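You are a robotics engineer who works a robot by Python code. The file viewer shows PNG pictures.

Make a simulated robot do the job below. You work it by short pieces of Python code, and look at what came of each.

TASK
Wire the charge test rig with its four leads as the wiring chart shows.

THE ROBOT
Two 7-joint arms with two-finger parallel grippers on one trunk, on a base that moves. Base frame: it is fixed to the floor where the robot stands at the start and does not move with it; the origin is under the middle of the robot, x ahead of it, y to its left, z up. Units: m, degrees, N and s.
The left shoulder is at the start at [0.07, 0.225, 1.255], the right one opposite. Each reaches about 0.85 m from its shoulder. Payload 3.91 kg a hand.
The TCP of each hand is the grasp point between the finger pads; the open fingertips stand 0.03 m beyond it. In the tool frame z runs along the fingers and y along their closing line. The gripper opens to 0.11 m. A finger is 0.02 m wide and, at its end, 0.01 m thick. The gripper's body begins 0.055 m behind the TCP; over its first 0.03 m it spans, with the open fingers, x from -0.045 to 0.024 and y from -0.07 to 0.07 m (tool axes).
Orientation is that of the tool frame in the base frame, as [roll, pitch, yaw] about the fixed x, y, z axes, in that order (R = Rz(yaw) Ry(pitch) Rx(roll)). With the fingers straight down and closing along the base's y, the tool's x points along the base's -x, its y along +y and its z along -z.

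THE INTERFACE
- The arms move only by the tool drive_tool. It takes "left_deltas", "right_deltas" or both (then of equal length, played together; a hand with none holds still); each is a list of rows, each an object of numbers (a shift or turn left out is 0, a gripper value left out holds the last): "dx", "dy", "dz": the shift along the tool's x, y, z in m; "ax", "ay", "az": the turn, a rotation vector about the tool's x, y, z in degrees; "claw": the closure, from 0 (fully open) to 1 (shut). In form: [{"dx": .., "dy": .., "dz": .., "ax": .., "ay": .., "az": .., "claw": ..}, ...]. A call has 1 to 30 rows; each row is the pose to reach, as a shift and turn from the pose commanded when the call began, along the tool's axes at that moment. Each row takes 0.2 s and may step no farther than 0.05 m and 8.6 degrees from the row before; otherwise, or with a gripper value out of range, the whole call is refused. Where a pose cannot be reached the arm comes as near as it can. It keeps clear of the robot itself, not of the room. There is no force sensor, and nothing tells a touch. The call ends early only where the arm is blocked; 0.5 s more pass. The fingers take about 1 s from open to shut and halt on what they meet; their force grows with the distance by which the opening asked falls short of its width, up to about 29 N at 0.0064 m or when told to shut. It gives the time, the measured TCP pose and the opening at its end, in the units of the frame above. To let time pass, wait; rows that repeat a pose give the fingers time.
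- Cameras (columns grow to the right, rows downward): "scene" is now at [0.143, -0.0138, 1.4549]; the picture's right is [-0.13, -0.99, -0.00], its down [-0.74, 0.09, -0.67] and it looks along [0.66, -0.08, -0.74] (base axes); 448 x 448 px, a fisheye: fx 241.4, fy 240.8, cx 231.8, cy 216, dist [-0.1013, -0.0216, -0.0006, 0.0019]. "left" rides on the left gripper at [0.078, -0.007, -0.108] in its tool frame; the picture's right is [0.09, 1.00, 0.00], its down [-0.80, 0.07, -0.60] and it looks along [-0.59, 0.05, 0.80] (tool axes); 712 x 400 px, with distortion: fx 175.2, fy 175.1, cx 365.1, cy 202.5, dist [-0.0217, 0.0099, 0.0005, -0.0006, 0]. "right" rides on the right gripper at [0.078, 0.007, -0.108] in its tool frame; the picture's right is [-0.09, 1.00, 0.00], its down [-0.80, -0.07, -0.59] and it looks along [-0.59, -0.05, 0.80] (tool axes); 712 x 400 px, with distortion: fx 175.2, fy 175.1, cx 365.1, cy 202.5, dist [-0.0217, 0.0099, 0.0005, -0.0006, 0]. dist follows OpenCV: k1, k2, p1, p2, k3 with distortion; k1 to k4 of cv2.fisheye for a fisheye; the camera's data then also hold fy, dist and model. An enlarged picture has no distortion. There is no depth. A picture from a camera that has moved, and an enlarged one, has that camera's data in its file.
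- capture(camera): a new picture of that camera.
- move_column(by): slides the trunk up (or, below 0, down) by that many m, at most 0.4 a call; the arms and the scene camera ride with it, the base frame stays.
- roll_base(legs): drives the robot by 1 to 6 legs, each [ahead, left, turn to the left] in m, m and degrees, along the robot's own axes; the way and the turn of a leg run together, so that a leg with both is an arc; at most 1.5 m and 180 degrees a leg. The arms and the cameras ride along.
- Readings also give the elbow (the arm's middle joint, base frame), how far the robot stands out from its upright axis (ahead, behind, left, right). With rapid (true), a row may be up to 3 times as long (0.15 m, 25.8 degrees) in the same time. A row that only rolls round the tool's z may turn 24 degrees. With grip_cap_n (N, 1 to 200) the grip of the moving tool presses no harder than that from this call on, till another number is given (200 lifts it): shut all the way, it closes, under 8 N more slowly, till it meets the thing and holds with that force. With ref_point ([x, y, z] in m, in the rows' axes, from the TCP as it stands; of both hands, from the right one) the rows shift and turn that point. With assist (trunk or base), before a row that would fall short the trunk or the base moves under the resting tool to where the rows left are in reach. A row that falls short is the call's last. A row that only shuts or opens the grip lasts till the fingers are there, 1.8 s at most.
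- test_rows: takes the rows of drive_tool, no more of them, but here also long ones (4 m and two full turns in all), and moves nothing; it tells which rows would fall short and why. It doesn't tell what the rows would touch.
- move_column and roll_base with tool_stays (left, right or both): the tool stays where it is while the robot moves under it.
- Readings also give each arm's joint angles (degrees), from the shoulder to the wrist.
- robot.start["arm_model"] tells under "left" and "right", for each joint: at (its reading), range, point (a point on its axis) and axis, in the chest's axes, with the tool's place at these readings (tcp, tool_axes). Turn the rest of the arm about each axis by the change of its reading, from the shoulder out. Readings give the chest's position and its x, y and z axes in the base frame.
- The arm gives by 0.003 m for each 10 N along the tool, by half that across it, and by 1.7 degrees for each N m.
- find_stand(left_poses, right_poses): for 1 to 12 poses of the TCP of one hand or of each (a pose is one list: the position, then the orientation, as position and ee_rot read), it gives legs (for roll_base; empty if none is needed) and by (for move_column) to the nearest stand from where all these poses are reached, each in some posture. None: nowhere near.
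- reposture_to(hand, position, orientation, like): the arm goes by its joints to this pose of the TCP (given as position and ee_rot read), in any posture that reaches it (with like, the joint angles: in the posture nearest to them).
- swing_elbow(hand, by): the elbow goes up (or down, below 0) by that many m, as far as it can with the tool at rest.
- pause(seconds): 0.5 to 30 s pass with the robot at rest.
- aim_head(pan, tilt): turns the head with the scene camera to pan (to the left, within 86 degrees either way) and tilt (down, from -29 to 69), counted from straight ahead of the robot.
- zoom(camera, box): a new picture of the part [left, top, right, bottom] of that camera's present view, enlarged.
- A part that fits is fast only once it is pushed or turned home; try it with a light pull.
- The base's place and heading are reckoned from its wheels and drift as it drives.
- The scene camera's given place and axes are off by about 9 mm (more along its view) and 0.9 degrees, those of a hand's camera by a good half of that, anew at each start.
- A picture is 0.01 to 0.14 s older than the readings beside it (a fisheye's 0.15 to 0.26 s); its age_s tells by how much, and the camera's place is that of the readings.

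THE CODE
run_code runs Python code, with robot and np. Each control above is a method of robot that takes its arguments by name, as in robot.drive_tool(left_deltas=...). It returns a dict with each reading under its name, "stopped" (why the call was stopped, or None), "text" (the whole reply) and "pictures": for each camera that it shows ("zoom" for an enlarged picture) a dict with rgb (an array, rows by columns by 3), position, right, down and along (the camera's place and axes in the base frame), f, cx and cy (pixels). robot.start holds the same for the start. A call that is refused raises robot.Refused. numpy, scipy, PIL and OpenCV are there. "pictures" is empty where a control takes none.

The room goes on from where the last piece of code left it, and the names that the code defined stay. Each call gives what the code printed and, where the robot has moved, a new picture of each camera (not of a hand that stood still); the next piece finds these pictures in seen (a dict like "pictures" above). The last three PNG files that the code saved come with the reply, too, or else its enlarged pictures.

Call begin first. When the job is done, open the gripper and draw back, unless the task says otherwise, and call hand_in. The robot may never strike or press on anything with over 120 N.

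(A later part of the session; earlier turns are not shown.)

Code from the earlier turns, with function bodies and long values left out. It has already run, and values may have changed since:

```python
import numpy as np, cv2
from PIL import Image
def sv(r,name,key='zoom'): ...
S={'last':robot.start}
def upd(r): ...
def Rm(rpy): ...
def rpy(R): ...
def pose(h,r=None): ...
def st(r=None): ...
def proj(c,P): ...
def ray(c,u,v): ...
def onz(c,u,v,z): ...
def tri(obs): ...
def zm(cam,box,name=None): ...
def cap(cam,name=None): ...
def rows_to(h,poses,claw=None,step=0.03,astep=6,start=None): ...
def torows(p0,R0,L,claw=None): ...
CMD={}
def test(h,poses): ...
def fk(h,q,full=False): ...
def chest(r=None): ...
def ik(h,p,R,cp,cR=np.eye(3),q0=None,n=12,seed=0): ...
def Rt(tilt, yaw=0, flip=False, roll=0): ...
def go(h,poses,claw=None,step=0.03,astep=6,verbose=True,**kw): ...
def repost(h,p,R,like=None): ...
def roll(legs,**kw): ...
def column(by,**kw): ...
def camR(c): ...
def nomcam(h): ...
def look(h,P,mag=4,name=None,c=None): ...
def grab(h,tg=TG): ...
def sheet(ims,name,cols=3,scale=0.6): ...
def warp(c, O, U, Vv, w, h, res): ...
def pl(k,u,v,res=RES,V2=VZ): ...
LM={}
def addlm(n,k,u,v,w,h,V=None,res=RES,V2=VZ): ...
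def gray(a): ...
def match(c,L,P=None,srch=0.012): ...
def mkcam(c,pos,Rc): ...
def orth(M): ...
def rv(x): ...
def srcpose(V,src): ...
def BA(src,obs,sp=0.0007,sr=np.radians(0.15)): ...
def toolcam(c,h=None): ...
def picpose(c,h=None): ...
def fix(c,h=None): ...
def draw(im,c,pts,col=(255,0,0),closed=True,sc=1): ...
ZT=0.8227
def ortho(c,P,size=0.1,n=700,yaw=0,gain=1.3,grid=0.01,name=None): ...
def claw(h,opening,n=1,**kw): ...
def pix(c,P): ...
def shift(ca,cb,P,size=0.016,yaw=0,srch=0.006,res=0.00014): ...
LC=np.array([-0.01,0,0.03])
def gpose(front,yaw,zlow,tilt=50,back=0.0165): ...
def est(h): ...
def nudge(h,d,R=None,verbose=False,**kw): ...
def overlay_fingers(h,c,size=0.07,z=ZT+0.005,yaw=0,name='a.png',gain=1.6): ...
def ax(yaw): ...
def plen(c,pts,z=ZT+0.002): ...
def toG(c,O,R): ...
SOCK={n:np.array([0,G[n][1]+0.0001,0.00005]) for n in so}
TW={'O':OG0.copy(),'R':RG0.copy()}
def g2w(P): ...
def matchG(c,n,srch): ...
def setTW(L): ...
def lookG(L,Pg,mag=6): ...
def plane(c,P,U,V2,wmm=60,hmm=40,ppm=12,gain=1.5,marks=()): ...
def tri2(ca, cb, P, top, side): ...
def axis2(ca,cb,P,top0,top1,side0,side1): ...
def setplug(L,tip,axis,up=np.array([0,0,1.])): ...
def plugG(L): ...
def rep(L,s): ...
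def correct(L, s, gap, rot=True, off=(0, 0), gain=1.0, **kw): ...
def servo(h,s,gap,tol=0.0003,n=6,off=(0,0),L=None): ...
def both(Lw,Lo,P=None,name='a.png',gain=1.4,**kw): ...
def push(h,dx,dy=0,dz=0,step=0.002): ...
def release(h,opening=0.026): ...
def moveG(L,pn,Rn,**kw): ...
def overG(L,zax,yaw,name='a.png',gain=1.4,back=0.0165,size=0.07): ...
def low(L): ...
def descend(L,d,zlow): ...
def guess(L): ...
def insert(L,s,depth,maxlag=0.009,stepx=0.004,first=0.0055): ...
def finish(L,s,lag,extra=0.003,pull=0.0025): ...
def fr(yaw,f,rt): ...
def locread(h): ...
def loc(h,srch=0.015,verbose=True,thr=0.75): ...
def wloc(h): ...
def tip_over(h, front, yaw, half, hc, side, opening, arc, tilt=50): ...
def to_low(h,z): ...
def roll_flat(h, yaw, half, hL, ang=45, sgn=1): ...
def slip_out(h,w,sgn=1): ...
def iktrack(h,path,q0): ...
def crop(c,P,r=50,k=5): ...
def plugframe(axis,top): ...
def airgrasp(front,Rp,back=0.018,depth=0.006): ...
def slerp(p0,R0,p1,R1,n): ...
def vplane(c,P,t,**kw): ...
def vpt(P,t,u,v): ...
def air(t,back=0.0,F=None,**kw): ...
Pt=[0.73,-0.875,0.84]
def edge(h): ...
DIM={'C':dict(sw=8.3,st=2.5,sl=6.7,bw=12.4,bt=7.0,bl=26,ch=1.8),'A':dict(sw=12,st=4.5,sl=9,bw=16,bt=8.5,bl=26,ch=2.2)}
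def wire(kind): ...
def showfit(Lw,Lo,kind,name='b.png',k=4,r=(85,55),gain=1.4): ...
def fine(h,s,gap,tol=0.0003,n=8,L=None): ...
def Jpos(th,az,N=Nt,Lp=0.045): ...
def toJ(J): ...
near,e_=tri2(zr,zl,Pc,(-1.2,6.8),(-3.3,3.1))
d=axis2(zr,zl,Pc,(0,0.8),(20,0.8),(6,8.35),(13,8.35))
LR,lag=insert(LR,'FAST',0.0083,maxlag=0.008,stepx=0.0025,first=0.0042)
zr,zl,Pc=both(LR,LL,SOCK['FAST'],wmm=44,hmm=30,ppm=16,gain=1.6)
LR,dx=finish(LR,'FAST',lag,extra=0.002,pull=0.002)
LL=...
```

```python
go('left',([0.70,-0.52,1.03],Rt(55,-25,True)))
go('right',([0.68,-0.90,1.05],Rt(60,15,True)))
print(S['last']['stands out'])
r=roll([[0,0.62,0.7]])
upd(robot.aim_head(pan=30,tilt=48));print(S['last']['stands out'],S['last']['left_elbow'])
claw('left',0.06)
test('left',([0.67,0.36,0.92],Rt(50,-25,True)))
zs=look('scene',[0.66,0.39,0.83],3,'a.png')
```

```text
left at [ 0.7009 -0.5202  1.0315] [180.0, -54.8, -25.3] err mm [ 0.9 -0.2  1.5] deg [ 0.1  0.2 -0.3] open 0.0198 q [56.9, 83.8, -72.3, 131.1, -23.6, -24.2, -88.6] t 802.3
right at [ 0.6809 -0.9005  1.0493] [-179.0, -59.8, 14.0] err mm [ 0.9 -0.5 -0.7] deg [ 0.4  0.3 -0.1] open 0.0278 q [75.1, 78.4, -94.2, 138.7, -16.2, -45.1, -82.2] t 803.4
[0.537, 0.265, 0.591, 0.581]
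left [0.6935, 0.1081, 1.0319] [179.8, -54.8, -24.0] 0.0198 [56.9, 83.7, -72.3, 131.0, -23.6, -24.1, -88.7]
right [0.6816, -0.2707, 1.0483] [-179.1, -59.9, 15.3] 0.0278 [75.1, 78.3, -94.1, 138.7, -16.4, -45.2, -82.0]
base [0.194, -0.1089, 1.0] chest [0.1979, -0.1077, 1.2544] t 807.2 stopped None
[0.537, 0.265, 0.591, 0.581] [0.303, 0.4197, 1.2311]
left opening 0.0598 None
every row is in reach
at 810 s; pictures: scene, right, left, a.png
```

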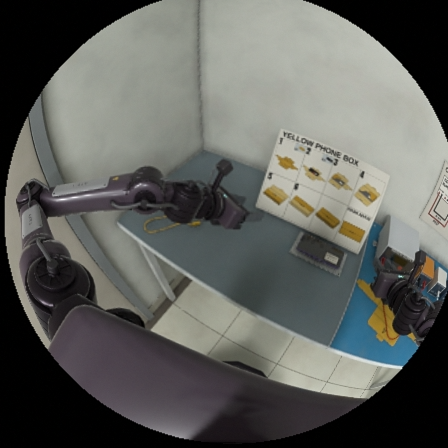

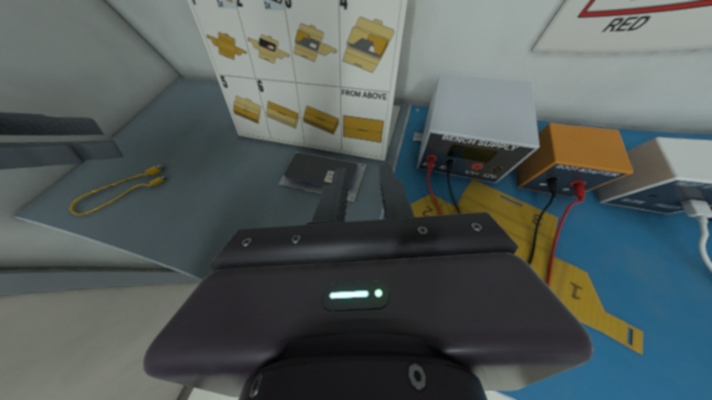

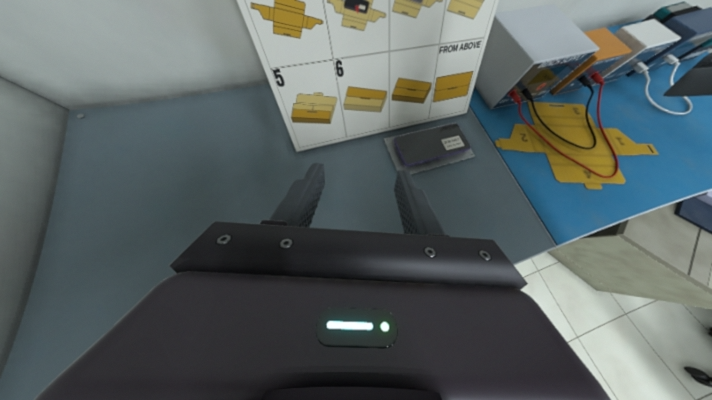

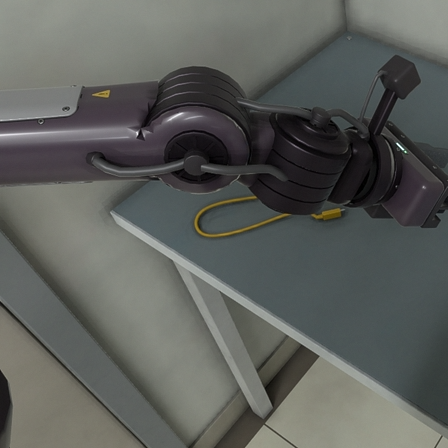

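```python
r=upd(robot.swing_elbow(hand='left',by=-0.15));CMD.pop('left',None);print(r['stands out'],r['left_elbow'],r['left_joint angles'])
for p in ([0.69,0.19,0.99],[0.68,0.27,0.95],[0.67,0.33,0.92],[0.665,0.365,0.90]):
    r=go('left',(p,Rt(50,-25,True)));print(r['stands out'],r['left_elbow'])
    if r['stands out'][2]+r['robot x, y, heading'][1]>0.52: break
Pk=[0.705,0.355,ZT+0.003]
z1=fix(look('left',Pk,2.5));im,f1=ortho(z1,Pk,0.14,name='a.png',yaw=-25,gain=1.3)
```

```text
[0.545, 0.265, 0.555, 0.581] [0.2736, 0.367, 1.0884] [-1.6, 56.0, -0.5, 129.7, -48.4, -30.4, -103.3]
left at [0.6894 0.192  0.9875] [180.0, -50.2, -24.9] err mm [-0.6  2.  -2.5] deg [-0.1 -0.2  0.1] open 0.0598 q [-14.9, 60.1, 11.7, 121.3, -47.9, -17.7, -110.8] t 813.4
[0.542, 0.265, 0.565, 0.581] [0.2394, 0.3791, 1.1113]
left at [0.6799 0.2698 0.9485] [180.0, -50.3, -25.0] err mm [-0.1 -0.2 -1.5] deg [-0.1 -0.3 -0. ] open 0.0598 q [-26.1, 58.3, 21.8, 111.0, -45.7, -6.3, -122.9] t 814.4
[0.534, 0.265, 0.554, 0.58] [0.2069, 0.3756, 1.1118]
left at [0.6714 0.3273 0.9205] [-179.9, -50.2, -24.9] err mm [ 1.4 -2.7  0.5] deg [-0.  -0.2  0.2] open 0.0598 q [-28.1, 57.9, 23.8, 101.0, -45.7, 1.4, -130.7] t 816.1
[0.527, 0.265, 0.575, 0.58] [0.2025, 0.3751, 1.1125]
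left at [0.6651 0.3655 0.8997] [180.0, -50.2, -25.0] err mm [ 0.1  0.5 -0.3] deg [-0.1 -0.2 -0. ] open 0.0598 q [-28.2, 59.1, 23.1, 93.6, -45.1, 7.1, -135.1] t 817.0
[0.521, 0.265, 0.606, 0.58] [0.2015, 0.3787, 1.1182]
at 817 s; pictures: scene, left, a.png
```

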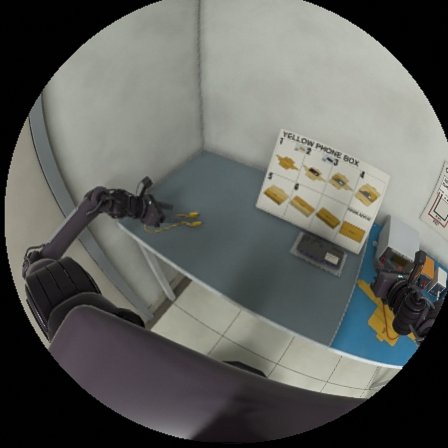

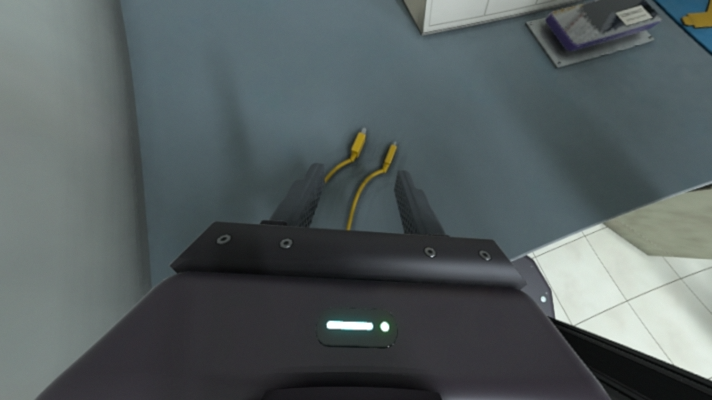

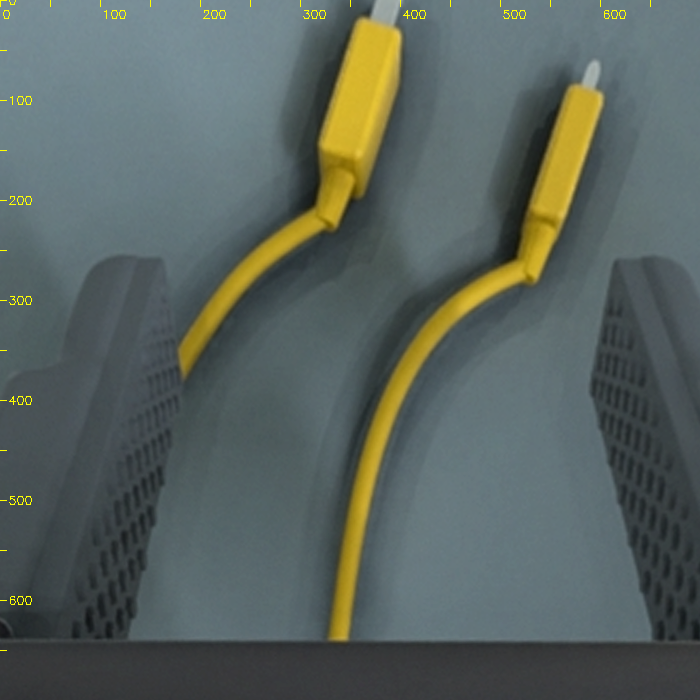

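```python
Gc=f1(400,385);JY=f1(530,270);print(Gc,JY)
claw('left',0.024)
pg,Rg=gpose(Gc,-42,ZT+0.001,back=0.0)
r=go('left',[(pg+[0,0,0.035],Rg),(pg+[0,0,0.012],Rg)],step=0.01,astep=4);print(r['stands out'],r['left_elbow'])
c=look('left',Gc,4);f,L=overlay_fingers('left',c,z=ZT+0.002,yaw=-42,gain=1.2,size=0.1)
```

```text
[0.69429677 0.34884688 0.8257    ] [0.70415377 0.31556266 0.8257    ]
left opening 0.0258 None
left at [0.684  0.3595 0.8615] [179.6, -49.8, -41.7] err mm [ 2.  -0.4 -1.1] deg [-0.1  0.3 -0. ] open 0.0293 q [-1.8, 66.1, -7.6, 74.5, -49.6, 23.4, -149.3] t 823.0
[0.534, 0.265, 0.629, 0.58] [0.2735, 0.3905, 1.1305]
low corner [0.696  0.3485 0.8352]
at 823 s; pictures: scene, left, a.png
```

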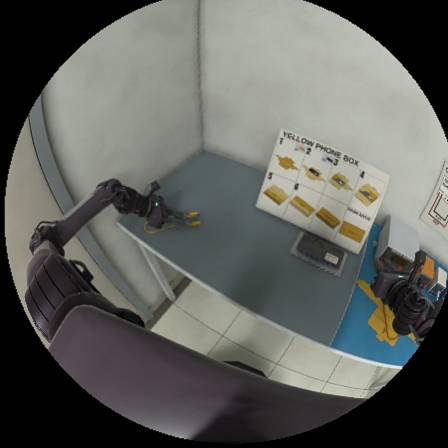

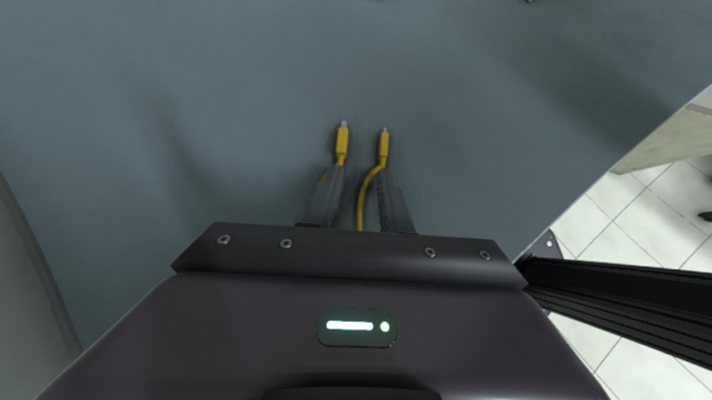

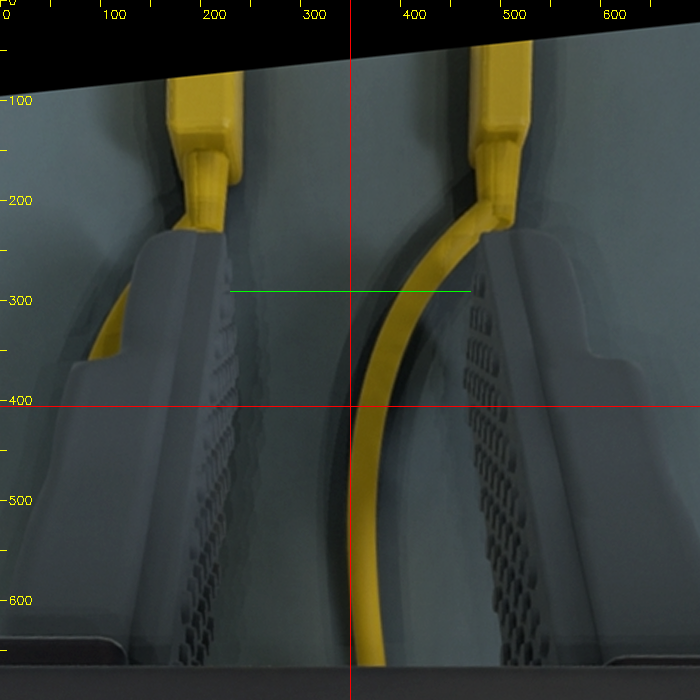

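```python
nudge('left',fr(-42,0,0.003)+[0,0,-0.008],step=0.005);to_low('left',ZT+0.0008)
claw('left',0,grip_cap_n=200)
nudge('left',[0,0,0.06],step=0.006)
look('left',JY+[0,0,0.04],3,'b.png')
for p in ([0.68,0.33,0.99],[0.68,0.29,1.08],[0.68,0.25,1.14]):
    r=go('left',(p,Rt(50,-42,True)),step=0.01);print(r['stands out'],r['left_elbow'])
column(0.13)
zs=look('scene',[0.66,0.27,0.95],2.5,'a.png')
```

```text
low z above bench mm 0.5
left opening 0.0024 None
left at [0.6809 0.3284 0.9893] [179.9, -50.0, -41.9] err mm [ 0.9 -1.6 -0.7] deg [-0.  0.  0.] open 0.0024 q [-20.5, 70.9, 23.2, 94.8, -58.0, 18.6, -134.4] t 830.2
[0.522, 0.265, 0.599, 0.58] [0.243, 0.4052, 1.1615]
left at [0.6798 0.2893 1.0789] [179.9, -50.0, -41.9] err mm [-0.2 -0.7 -1.1] deg [-0.  0.  0.] open 0.0024 q [-18.0, 72.1, 33.8, 105.5, -67.0, 15.7, -121.9] t 832.9
[0.519, 0.265, 0.577, 0.58] [0.2476, 0.4067, 1.1717]
left at [0.6814 0.2495 1.1404] [-180.0, -50.0, -42.0] err mm [ 1.4 -0.5  0.4] deg [ 0. -0.  0.] open 0.0024 q [-12.3, 77.7, 34.0, 111.9, -67.8, 16.6, -109.4] t 834.9
[0.521, 0.265, 0.587, 0.58] [0.2607, 0.4129, 1.2005]
left [0.6816, 0.2484, 1.2701] [179.9, -50.0, -41.9] 0.0024 [-11.6, 77.6, 33.7, 111.9, -68.1, 16.5, -109.3]
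right [0.6815, -0.2697, 1.1785] [-179.1, -59.8, 15.5] 0.0278 [75.7, 78.4, -94.5, 138.8, -16.6, -45.1, -81.7]
base [0.194, -0.1088, 1.0] chest [0.1989, -0.1053, 1.3839] t 837.1 stopped None
at 838 s; pictures: scene, right, left, b.png, a.png
```

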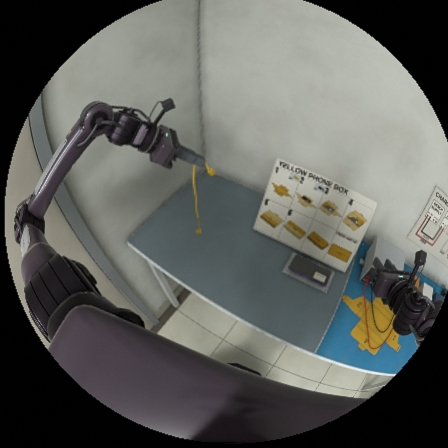

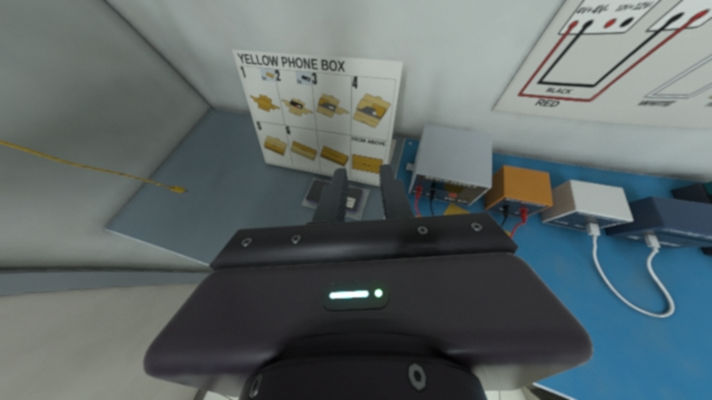

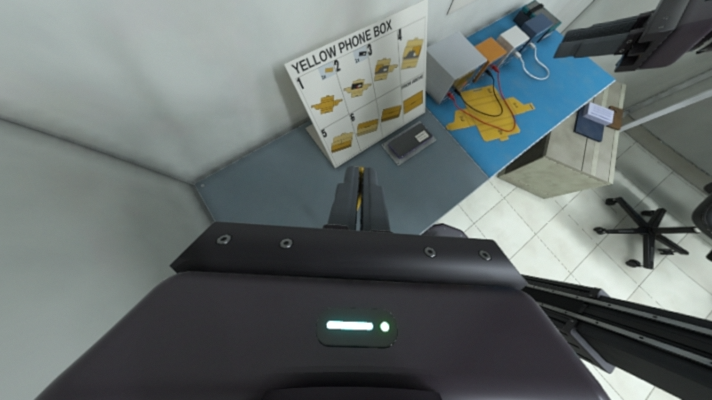

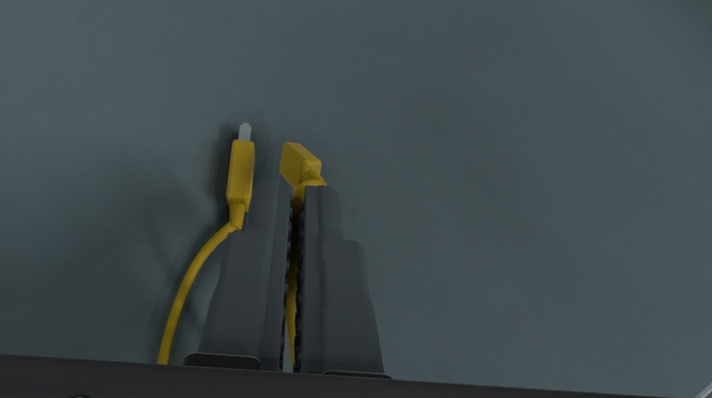

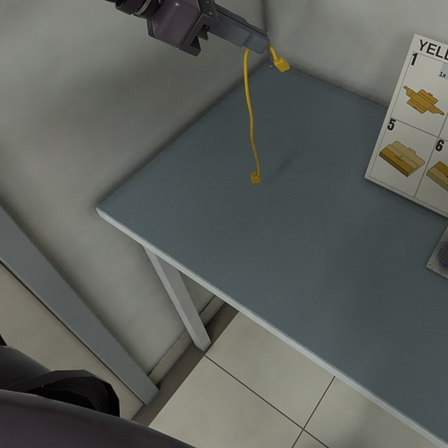

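```python
r=roll([[0,-0.63,-0.7]])
upd(robot.aim_head(pan=-15,tilt=52))
go('right',[([0.64,-1.08,1.12],Rt(65,35,True)),([0.62,-1.14,0.99],Rt(72,60,True))])
test('left',[([0.70,-0.60,1.28],Rt(50,-45,True)),([0.72,-0.94,1.28],Rt(50,-55,True))])
go('left',[([0.69,-0.60,1.28],Rt(50,-45,True)),([0.72,-0.94,1.28],Rt(50,-55,True))],step=0.007,astep=2)
upd(robot.pause(seconds=25))
Pt=[0.70,-0.92,0.90]
cs=look('scene',Pt,4,'a.png');cr=fix(look('right',Pt,3,'b.png'))
```

```text
left [0.6918, -0.4113, 1.2719] [-180.0, -49.9, -42.2] 0.0024 [-11.6, 77.7, 33.7, 111.9, -68.1, 16.5, -109.3]
right [0.6899, -0.9299, 1.178] [-178.7, -59.9, 14.9] 0.0278 [75.7, 78.4, -94.5, 138.8, -16.7, -45.1, -81.7]
base [0.204, -0.7608, 0.6] chest [0.2073, -0.7649, 1.3832] t 843.6 stopped None
right at [ 0.6215 -1.1371  0.9909] [-179.8, -72.3, 59.7] err mm [1.5 2.9 0.9] deg [ 0.3 -0.1 -0.1] open 0.0278 q [49.8, 80.8, -111.7, 81.4, 33.7, 53.1, -112.2] t 848.6
left hand would fall short: row 2 (row 2: joint 1, 2 at its end (1 is at the shoulder); short by 0.123 m and 4.0 degrees; another posture of the arm reaches the last pose; with assist the robot looks for a place from which the rows are in reach)
STOPPED None ['left hand out of reach, approached as far as the arm can: row 1 (row 1: joint 1, 2 at its end (1 is at the shoulder); short by 0.008 m and 0.0 degrees)'] at [ 0.7081 -0.8201  1.2795] [-179.8, -49.8, -51.6] [-65.8, 146.5, 77.4, 115.5, -39.7, -8.6, -57.1]
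Traceback (most recent call last):
  File "code109", line 6, in <module>
    go('left',[([0.69,-0.60,1.28],Rt(50,-45,True)),([0.72,-0.94,1.28],Rt(50,-55,True))],step=0.007,astep=2)
    ~~^^^^^^^^^^^^^^^^^^^^^^^^^^^^^^^^^^^^^^^^^^^^^^^^^^^^^^^^^^^^^^^^^^^^^^^^^^^^^^^^^^^^^^^^^^^^^^^^^^^^^
  File "code10", line 14, in go
    print('STOPPED',r['stopped'],odd,'at',pm,r[h+'_ee_rot'],r[h+'_joint angles']);CMD.pop(h,None);raise RuntimeError('move fell short')
                                                                                                  ^^^^^^^^^^^^^^^^^^^^^^^^^^^^^^^^^^^^^
RuntimeError: move fell short
at 863 s; pictures: scene, right, left
```

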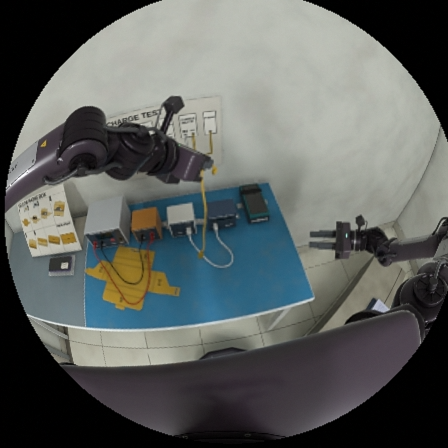

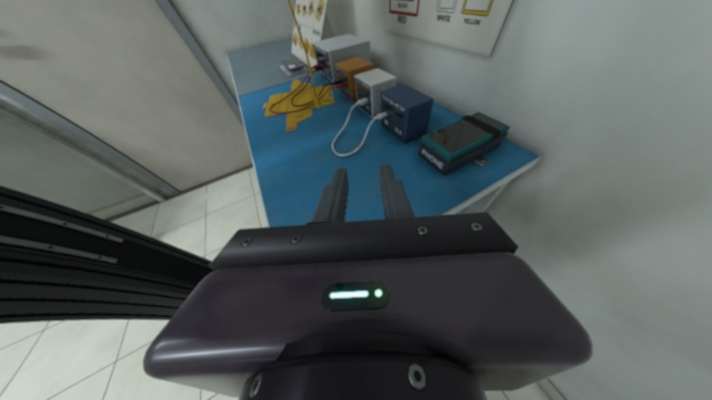

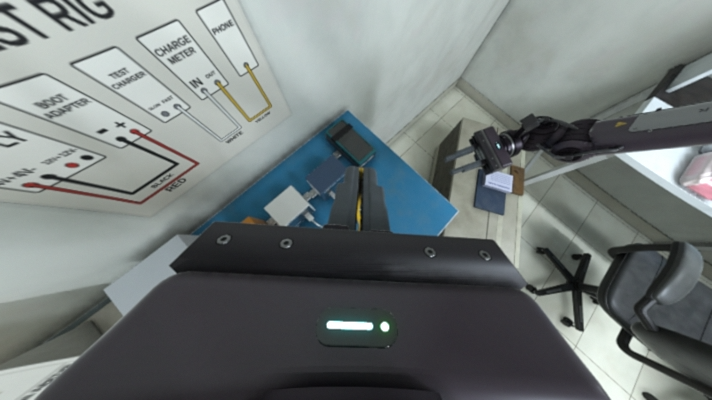

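```python
go('left',[([0.71,-0.48,1.28],Rt(55,-30,True))],step=0.008,astep=2)
r=upd(robot.swing_elbow(hand='left',by=-0.2));CMD.pop('left',None);print(r['left_elbow'],r['left_joint angles'])
test('left',[([0.73,-0.60,1.28],Rt(55,-35,True)),([0.72,-0.94,1.28],Rt(50,-50,True))])
```

```text
left at [ 0.7122 -0.4799  1.2773] [179.5, -55.1, -30.0] err mm [ 2.2  0.1 -2.7] deg [-0.3  0.1 -0.4] open 0.0023 q [-36.5, 86.0, 48.6, 126.0, -46.4, 1.1, -85.2] t 875.6
[0.3449, -0.2977, 1.216] [18.5, 51.2, 16.9, 122.6, -83.9, -14.3, -95.7]
every row is in reach
at 878 s; pictures: scene, left
```

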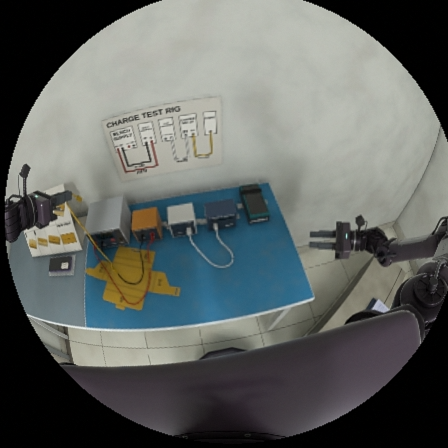

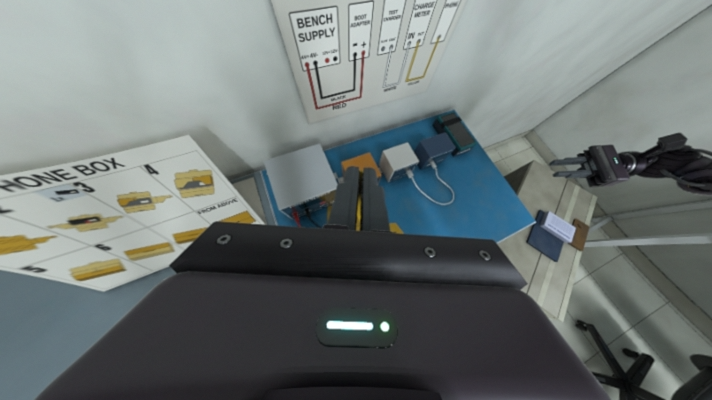

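```python
go('left',[([0.73,-0.60,1.28],Rt(55,-35,True))],step=0.01,astep=2)
go('left',[([0.735,-0.77,1.28],Rt(52,-42,True))],step=0.01,astep=2)
go('left',[([0.74,-0.96,1.28],Rt(50,-50,True))],step=0.007,astep=2)
upd(robot.pause(seconds=30))
Pt=[0.72,-0.94,0.90]
cs=look('scene',Pt,4,'a.png');cr=fix(look('right',Pt,3,'b.png'))
```

```text
left at [ 0.7289 -0.5984  1.2814] [-179.3, -55.2, -35.6] err mm [-1.1  1.6  1.4] deg [ 0.2 -0.4 -0. ] open 0.0023 q [42.9, 56.2, -20.3, 124.8, -70.7, -19.0, -83.6] t 882.0
left at [ 0.7321 -0.7682  1.2796] [-179.8, -52.2, -42.1] err mm [-2.9  1.8 -0.4] deg [-0.  -0.2  0.1] open 0.0022 q [69.5, 33.9, -52.0, 115.0, -71.5, -29.7, -71.7] t 886.2
left at [ 0.7382 -0.9587  1.2787] [-179.9, -50.1, -50.5] err mm [-1.8  1.3 -1.3] deg [-0.  -0.1 -0.4] open 0.0022 q [79.1, 3.0, -63.4, 86.9, -65.1, -33.2, -77.8] t 892.3
at 922 s; pictures: scene, left, a.png, b.png
```

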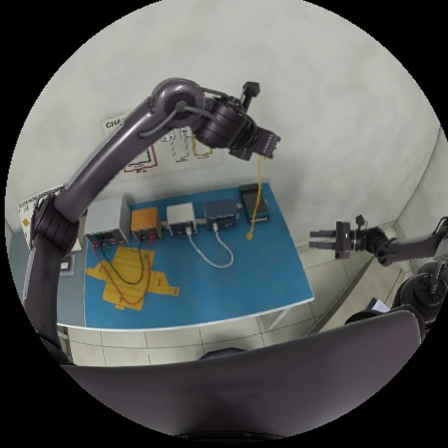

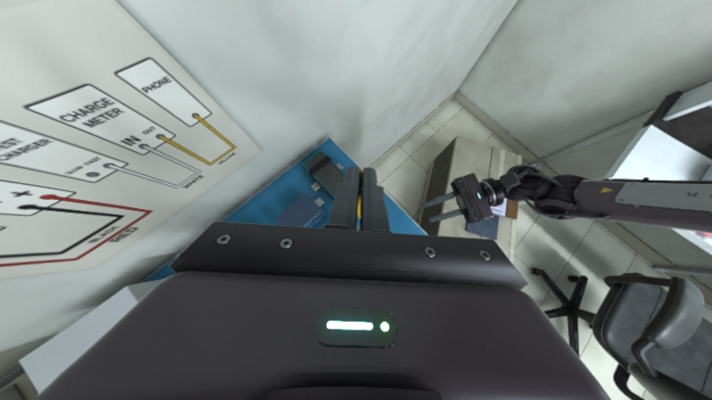

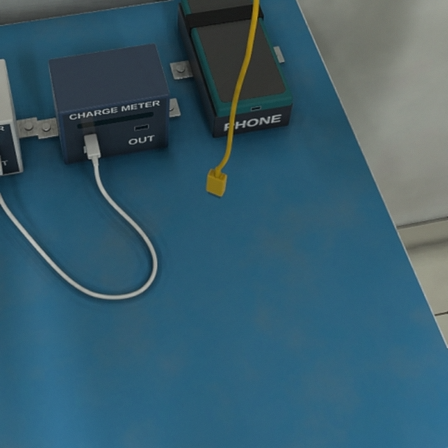

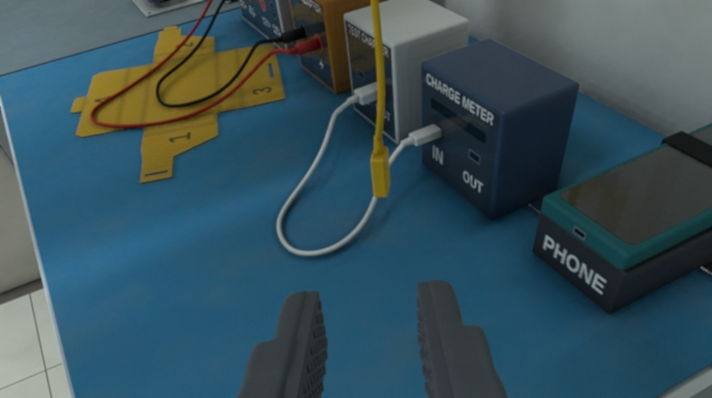

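```python
LR=loc('right',0.02);setTW(LR)
Pp,e_=tri([(cs,216,183),(cr,381,175)]);print(Pp,e_)
cr=fix(look('right',Pp,6));cs=look('scene',Pp,6)
sheet([vplane(cr,Pp,-119),crop(cs,Pp)],'a.png',2,1)
for c in (cr,cs): d=c['position']-Pp;print(np.degrees(np.arctan2(d[1],d[0])),np.degrees(np.arcsin(d[2]/np.linalg.norm(d))))
```

```text
right loc 7 med px 0.11 max 0.22 shift [ 5.2 13.5 -2.1] [ 0.14 -0.03 -0.06]
rig at [ 0.873  -0.3641  0.8695] yaw -2.85
[ 0.73976616 -0.94549645  0.91068674] [0.001, 0.001]
-120.10209805449156 30.817838403992955
158.1281656679356 57.083189013218714
at 922 s; pictures: a.png
```

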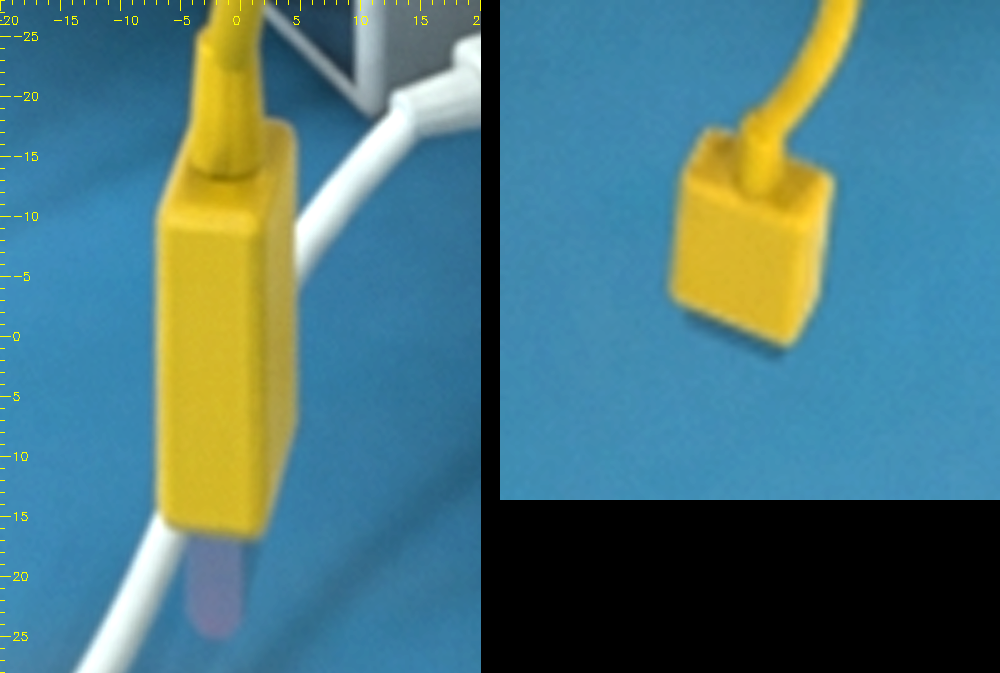

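```python
ZT2=TW['O'][2]-0.045
p,R=CMD['left'];p=p+[0.02,-0.015,0]
go('left',(p+[0,0,-0.04],R),step=0.002);upd(robot.pause(seconds=3))
go('left',(p+[0,0,-0.067],R),step=0.002);upd(robot.pause(seconds=0.5))
Pt=[0.75,-0.955,0.84]
a=look('right',Pt,5)['rgb']
D_=ax(155)
go('left',[(p+0.025*D_+[0,0,-0.073],R),(p+0.055*D_+[0,0,-0.095],R),(p+0.085*D_+[0,0,-0.125],R)],step=0.003);upd(robot.pause(seconds=1))
b=look('right',Pt,4)['rgb'];sheet([a,b],'a.png',2,1)
```

```text
left at [ 0.757  -0.9748  1.2394] [180.0, -50.1, -50.4] err mm [-3.   0.2 -0.6] deg [-0.1 -0.1 -0.4] open 0.0022 q [76.7, 1.8, -67.8, 81.6, -56.8, -32.7, -84.4] t 927.7
left at [ 0.7565 -0.9735  1.2121] [180.0, -50.1, -50.4] err mm [-3.5  1.5 -0.9] deg [-0.1 -0.1 -0.4] open 0.0022 q [74.4, 2.7, -70.4, 82.1, -52.6, -33.1, -86.7] t 934.0
left at [ 0.679  -0.938   1.1553] [180.0, -50.1, -50.4] err mm [-4.   1.1  0.3] deg [-0.1 -0.1 -0.4] open 0.0022 q [66.2, 12.9, -76.3, 102.0, -47.9, -42.0, -83.1] t 943.2
at 944 s; pictures: scene, left, a.png
```

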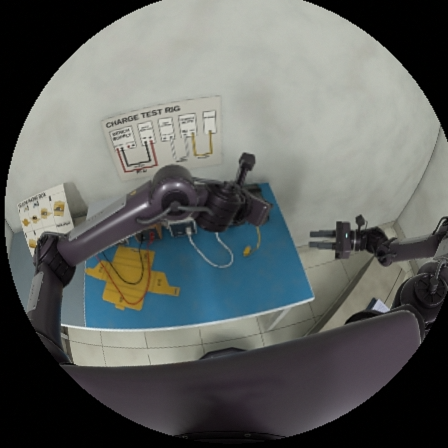

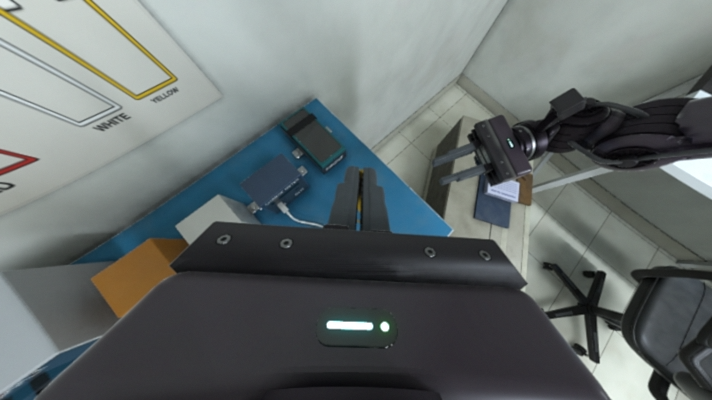

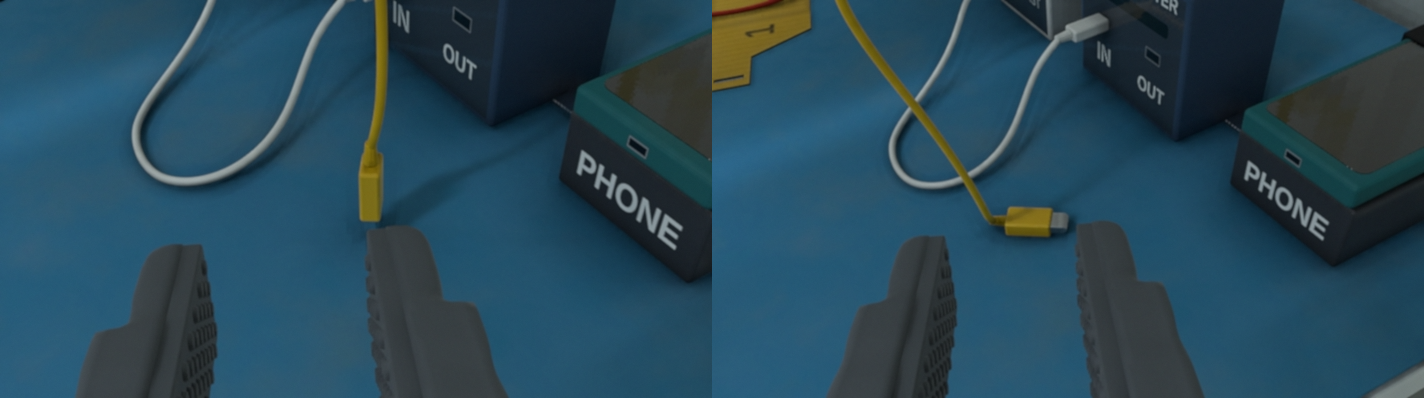

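```python
go('right',([0.62,-1.19,1.08],Rt(72,60,True)))
go('left',[([0.64,-0.94,1.10],Rt(50,-48,True))],step=0.006)
column(-0.13)
go('left',[([0.625,-0.97,0.935],Rt(50,-45,True)),([0.66,-0.99,0.915],Rt(50,-42,True))],step=0.005)
upd(robot.pause(seconds=6))
Pt=[0.69,-1.04,0.87]
cs=look('scene',[0.70,-0.98,0.85],3,'a.png');cr=fix(look('right',Pt,3,'b.png'));cl=fix(look('left',Pt,3,'c.png'))
```

```text
right at [ 0.6211 -1.1893  1.0807] [-179.8, -72.3, 59.6] err mm [1.1 0.7 0.7] deg [ 0.3 -0.1 -0.2] open 0.0278 q [65.8, 96.0, -110.7, 89.3, 11.9, 61.5, -118.5] t 946.2
left at [ 0.6362 -0.9381  1.0993] [-179.5, -50.2, -48.6] err mm [-3.8  1.9 -0.7] deg [ 0.1 -0.4 -0.2] open 0.0022 q [61.9, 14.4, -85.9, 106.3, -35.4, -49.5, -86.6] t 948.9
left [0.6348, -0.9382, 0.971] [-179.7, -50.2, -48.5] 0.0022 [61.1, 14.4, -85.4, 106.1, -35.0, -49.7, -87.7]
right [0.6205, -1.1891, 0.9511] [-179.9, -72.3, 59.7] 0.0278 [64.6, 95.6, -110.2, 88.9, 13.0, 61.5, -118.0]
base [0.2017, -0.7615, 0.7] chest [0.2074, -0.7633, 1.2545] t 951.0 stopped None
left at [ 0.6612 -0.9911  0.9142] [179.5, -49.7, -41.6] err mm [ 1.2 -1.1 -0.8] deg [-0.   0.4  0. ] open 0.0022 q [59.8, 2.3, -93.1, 88.3, -22.4, -50.5, -90.2] t 955.2
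at 961 s; pictures: scene, right, left, a.png, b.png, c.png
```

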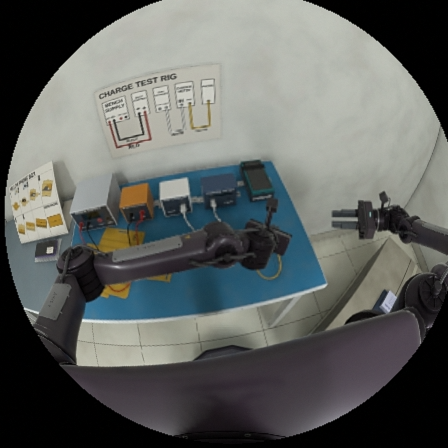

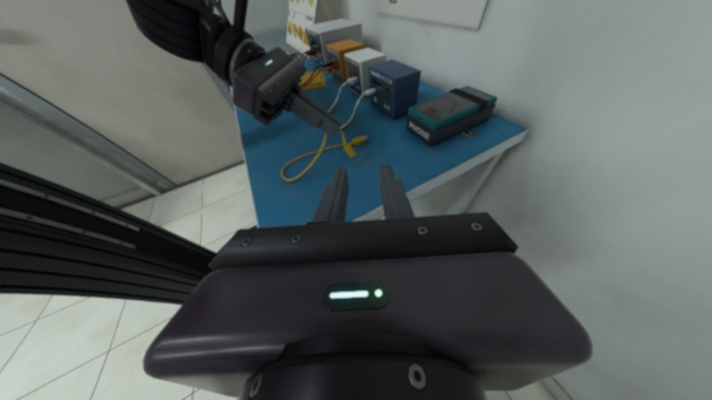

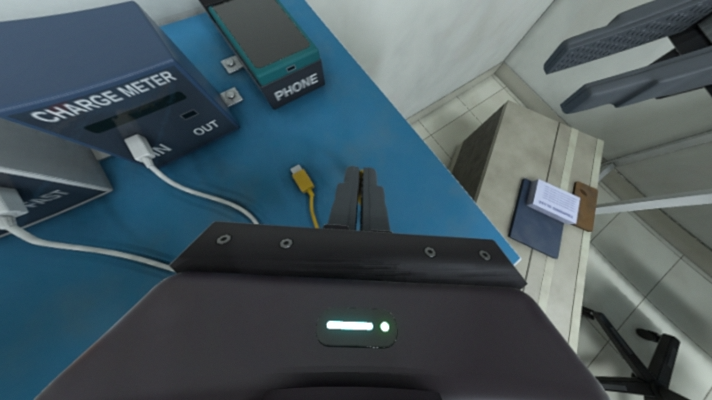

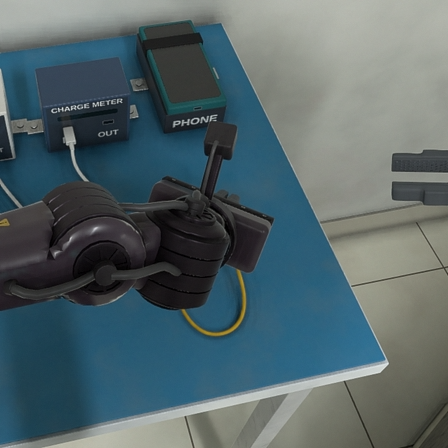

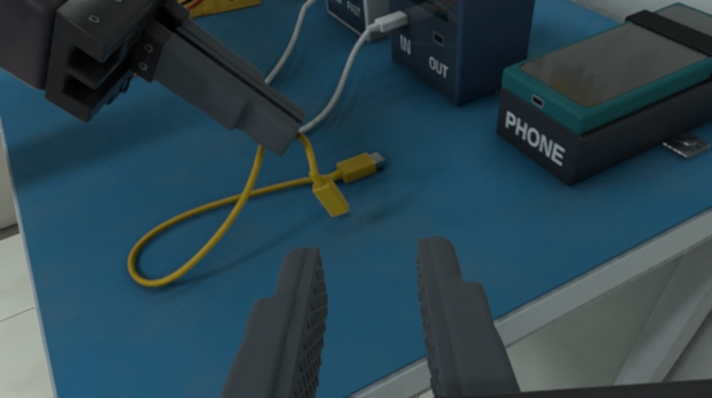

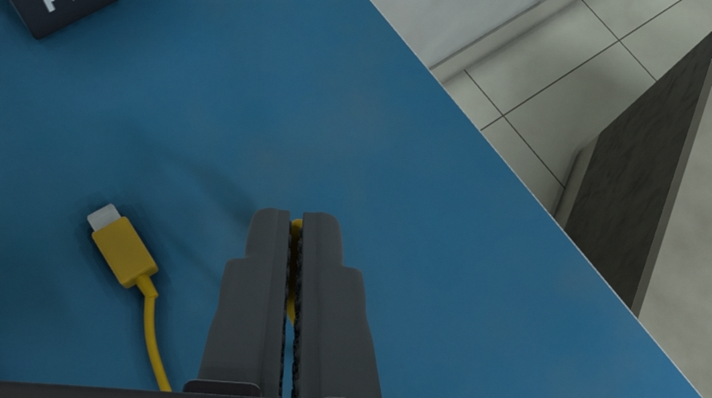

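```python
N0=onz(cr,342,220,ZT2+0.001);print(N0)
cr=fix(look('right',N0+[0,0,0.025],6,'b.png'))
p,R=est('left');print('L',p+R@LC)
Image.fromarray(plane(cr,N0+[0,0,0.03],ax(-30),[0,0,-1],wmm=90,hmm=80,ppm=9)).save('a.png')
```

```text
[ 0.69728387 -1.00605208  0.82548019]
L [ 0.67231746 -1.00108406  0.88760658]
at 961 s; pictures: b.png, a.png
```

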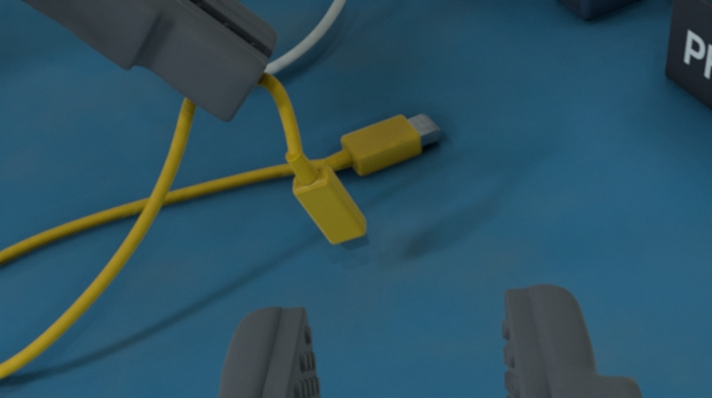

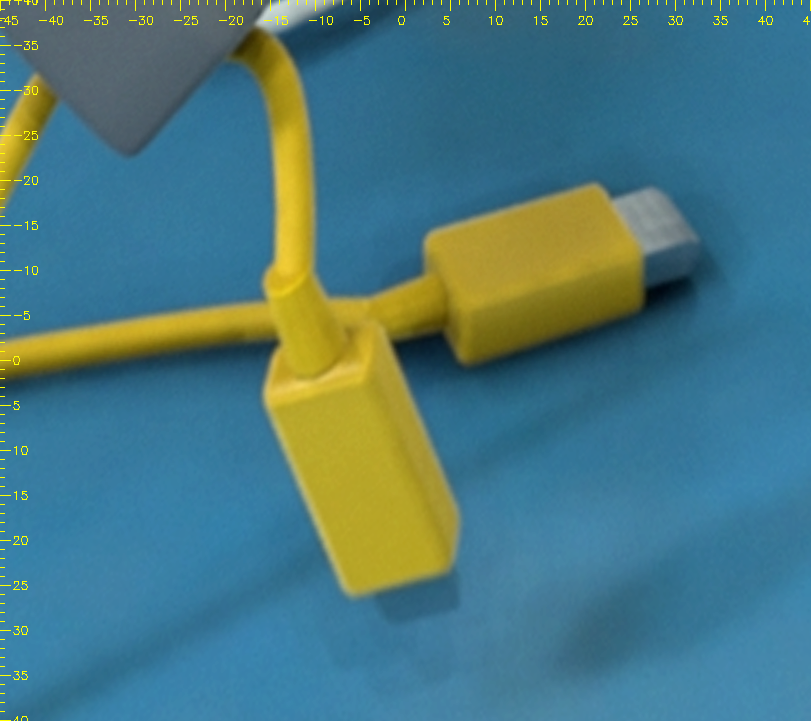

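```python
p,R=CMD['left'];p=p+[0.035,-0.012,0]
go('left',(p,R),step=0.003);upd(robot.pause(seconds=2))
go('left',(p+[0,0,-0.011],R),step=0.002);upd(robot.pause(seconds=0.5))
Pt=[0.715,-1.035,0.845];ims=[look('right',Pt,5)['rgb']]
F_=ax(-44);D_=ax(-134)
go('left',[(p+0.008*F_+0.008*D_+[0,0,-0.012],R),(p+0.014*F_+0.022*D_+[0,0,-0.019],R)],step=0.002);ims.append(look('right',Pt,5)['rgb'])
go('left',[(p+0.014*F_+0.034*D_+[0,0,-0.032],R)],step=0.002);ims.append(look('right',Pt,5)['rgb'])
go('left',[(p+0.014*F_+0.040*D_+[0,0,-0.046],R)],step=0.002);upd(robot.pause(seconds=0.5));ims.append(look('right',Pt,5)['rgb'])
sheet([cv2.convertScaleAbs(x,alpha=1.4) for x in ims],'a.png',2,1)
```

```text
left at [ 0.6953 -1.0028  0.9154] [179.5, -49.7, -41.6] err mm [ 0.3 -0.8  0.4] deg [-0.   0.4  0. ] open 0.0022 q [61.1, -0.8, -91.5, 80.3, -23.2, -45.4, -91.4] t 964.2
left at [ 0.6959 -1.0015  0.9045] [179.5, -49.7, -41.6] err mm [0.9 0.5 0.5] deg [-0.   0.4  0. ] open 0.0022 q [60.8, -1.0, -92.8, 79.0, -21.5, -44.5, -92.0] t 967.7
left at [ 0.6916 -1.0276  0.8961] [179.5, -49.7, -41.6] err mm [ 1.8 -0.   0.1] deg [-0.   0.4  0. ] open 0.0022 q [60.1, -6.1, -94.1, 73.4, -19.9, -44.1, -92.4] t 971.8
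left at [ 0.6817 -1.0358  0.8823] [179.5, -49.7, -41.6] err mm [ 0.2  0.4 -0.7] deg [-0.   0.4  0. ] open 0.0022 q [59.1, -7.9, -96.3, 71.4, -17.5, -44.0, -92.6] t 973.8
left at [ 0.6782 -1.0414  0.8689] [179.5, -49.8, -41.6] err mm [ 0.9 -0.9 -0.1] deg [-0.1  0.4  0. ] open 0.0022 q [58.3, -9.5, -98.1, 68.9, -15.5, -43.2, -92.9] t 975.7
at 976 s; pictures: scene, left, a.png
```

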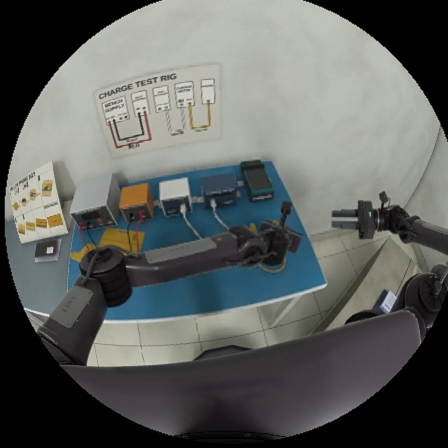

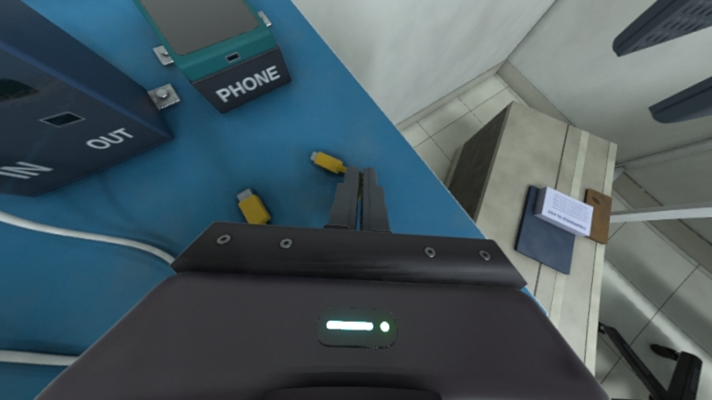

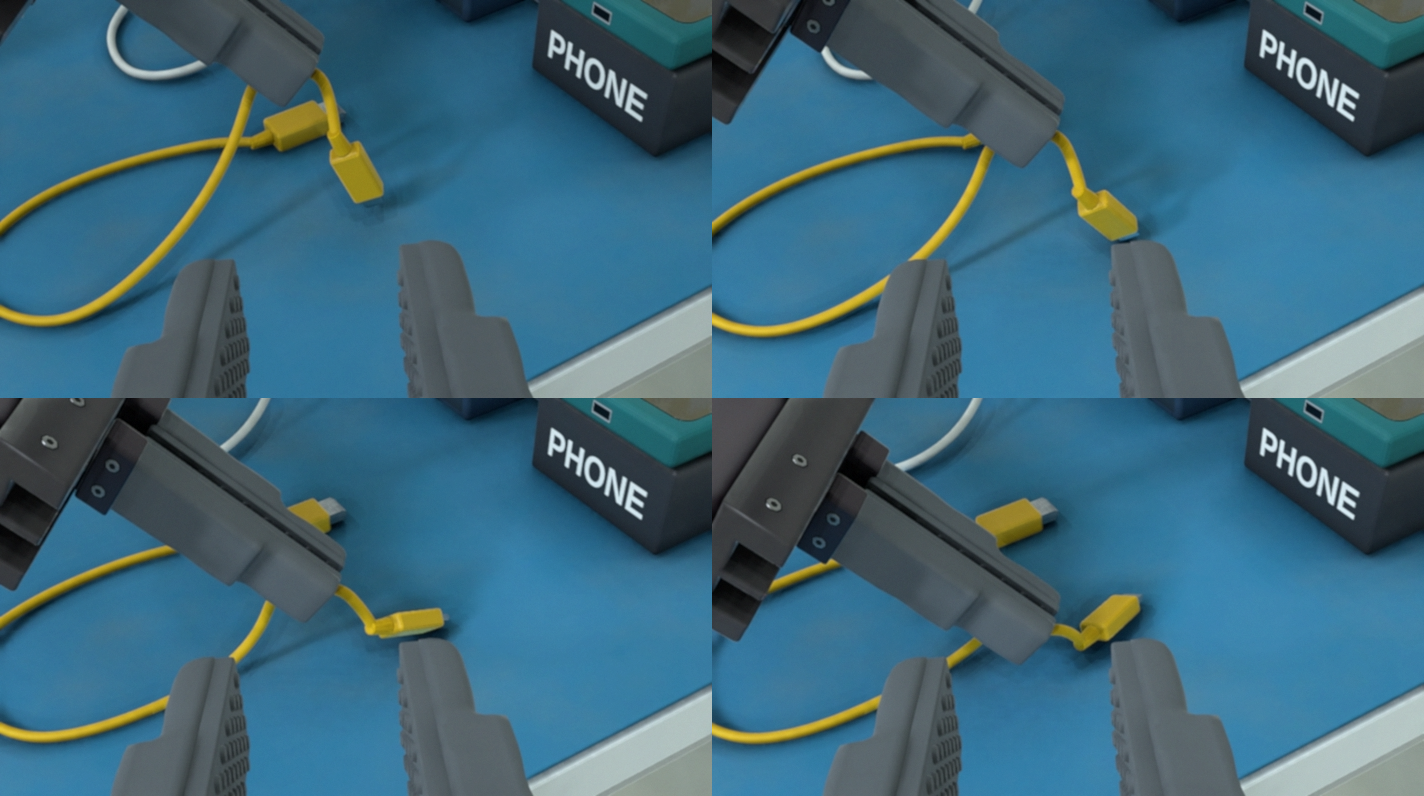

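```python
nudge('left',-0.004*F_+0.003*D_+[0,0,-0.008],step=0.002)
claw('left',0.016);claw('left',0.024)
nudge('left',[0,0,0.03],step=0.005)
go('left',[([0.66,-0.90,0.97],Rt(55,-45,True)),([0.72,-0.72,0.95],Rt(75,-60,True))])
claw('right',0.05)
go('right',[([0.64,-1.10,0.96],Rt(55,35,True)),([0.67,-1.04,0.90],Rt(50,15,True))])
LR=loc('right',0.012);setTW(LR)
PkG=TW['R'].T@(np.array([0.725,-1.0,0.828])-TW['O']);PkG[2]=-0.041
zt=lookG(LR,PkG,2.2);im,f1=ortho(zt,PkG,0.175,yaw=0,name='a.png')
```

```text
left opening 0.016 None
left opening 0.0243 None
left at [ 0.7212 -0.7212  0.9512] [-179.7, -74.7, -60.2] err mm [ 1.2 -1.2  1.2] deg [0.3 0.1 0.1] open 0.0243 q [62.3, 54.5, -101.1, 105.1, 9.8, 6.9, -117.0] t 983.9
right opening 0.0502 None
right at [ 0.6687 -1.0407  0.8993] [179.7, -49.9, 15.6] err mm [-1.3 -0.7 -0.7] deg [-0.2  0.   0.4] open 0.0502 q [59.7, 85.7, -103.9, 123.2, 3.8, -26.4, -101.1] t 988.1
right loc 8 med px 0.08 max 0.23 shift [-0.3  1.4  0.7] [ 0.01 -0.    0.06]
rig at [ 0.8727 -0.365   0.869 ] yaw -2.76
at 988 s; pictures: scene, right, left, a.png
```

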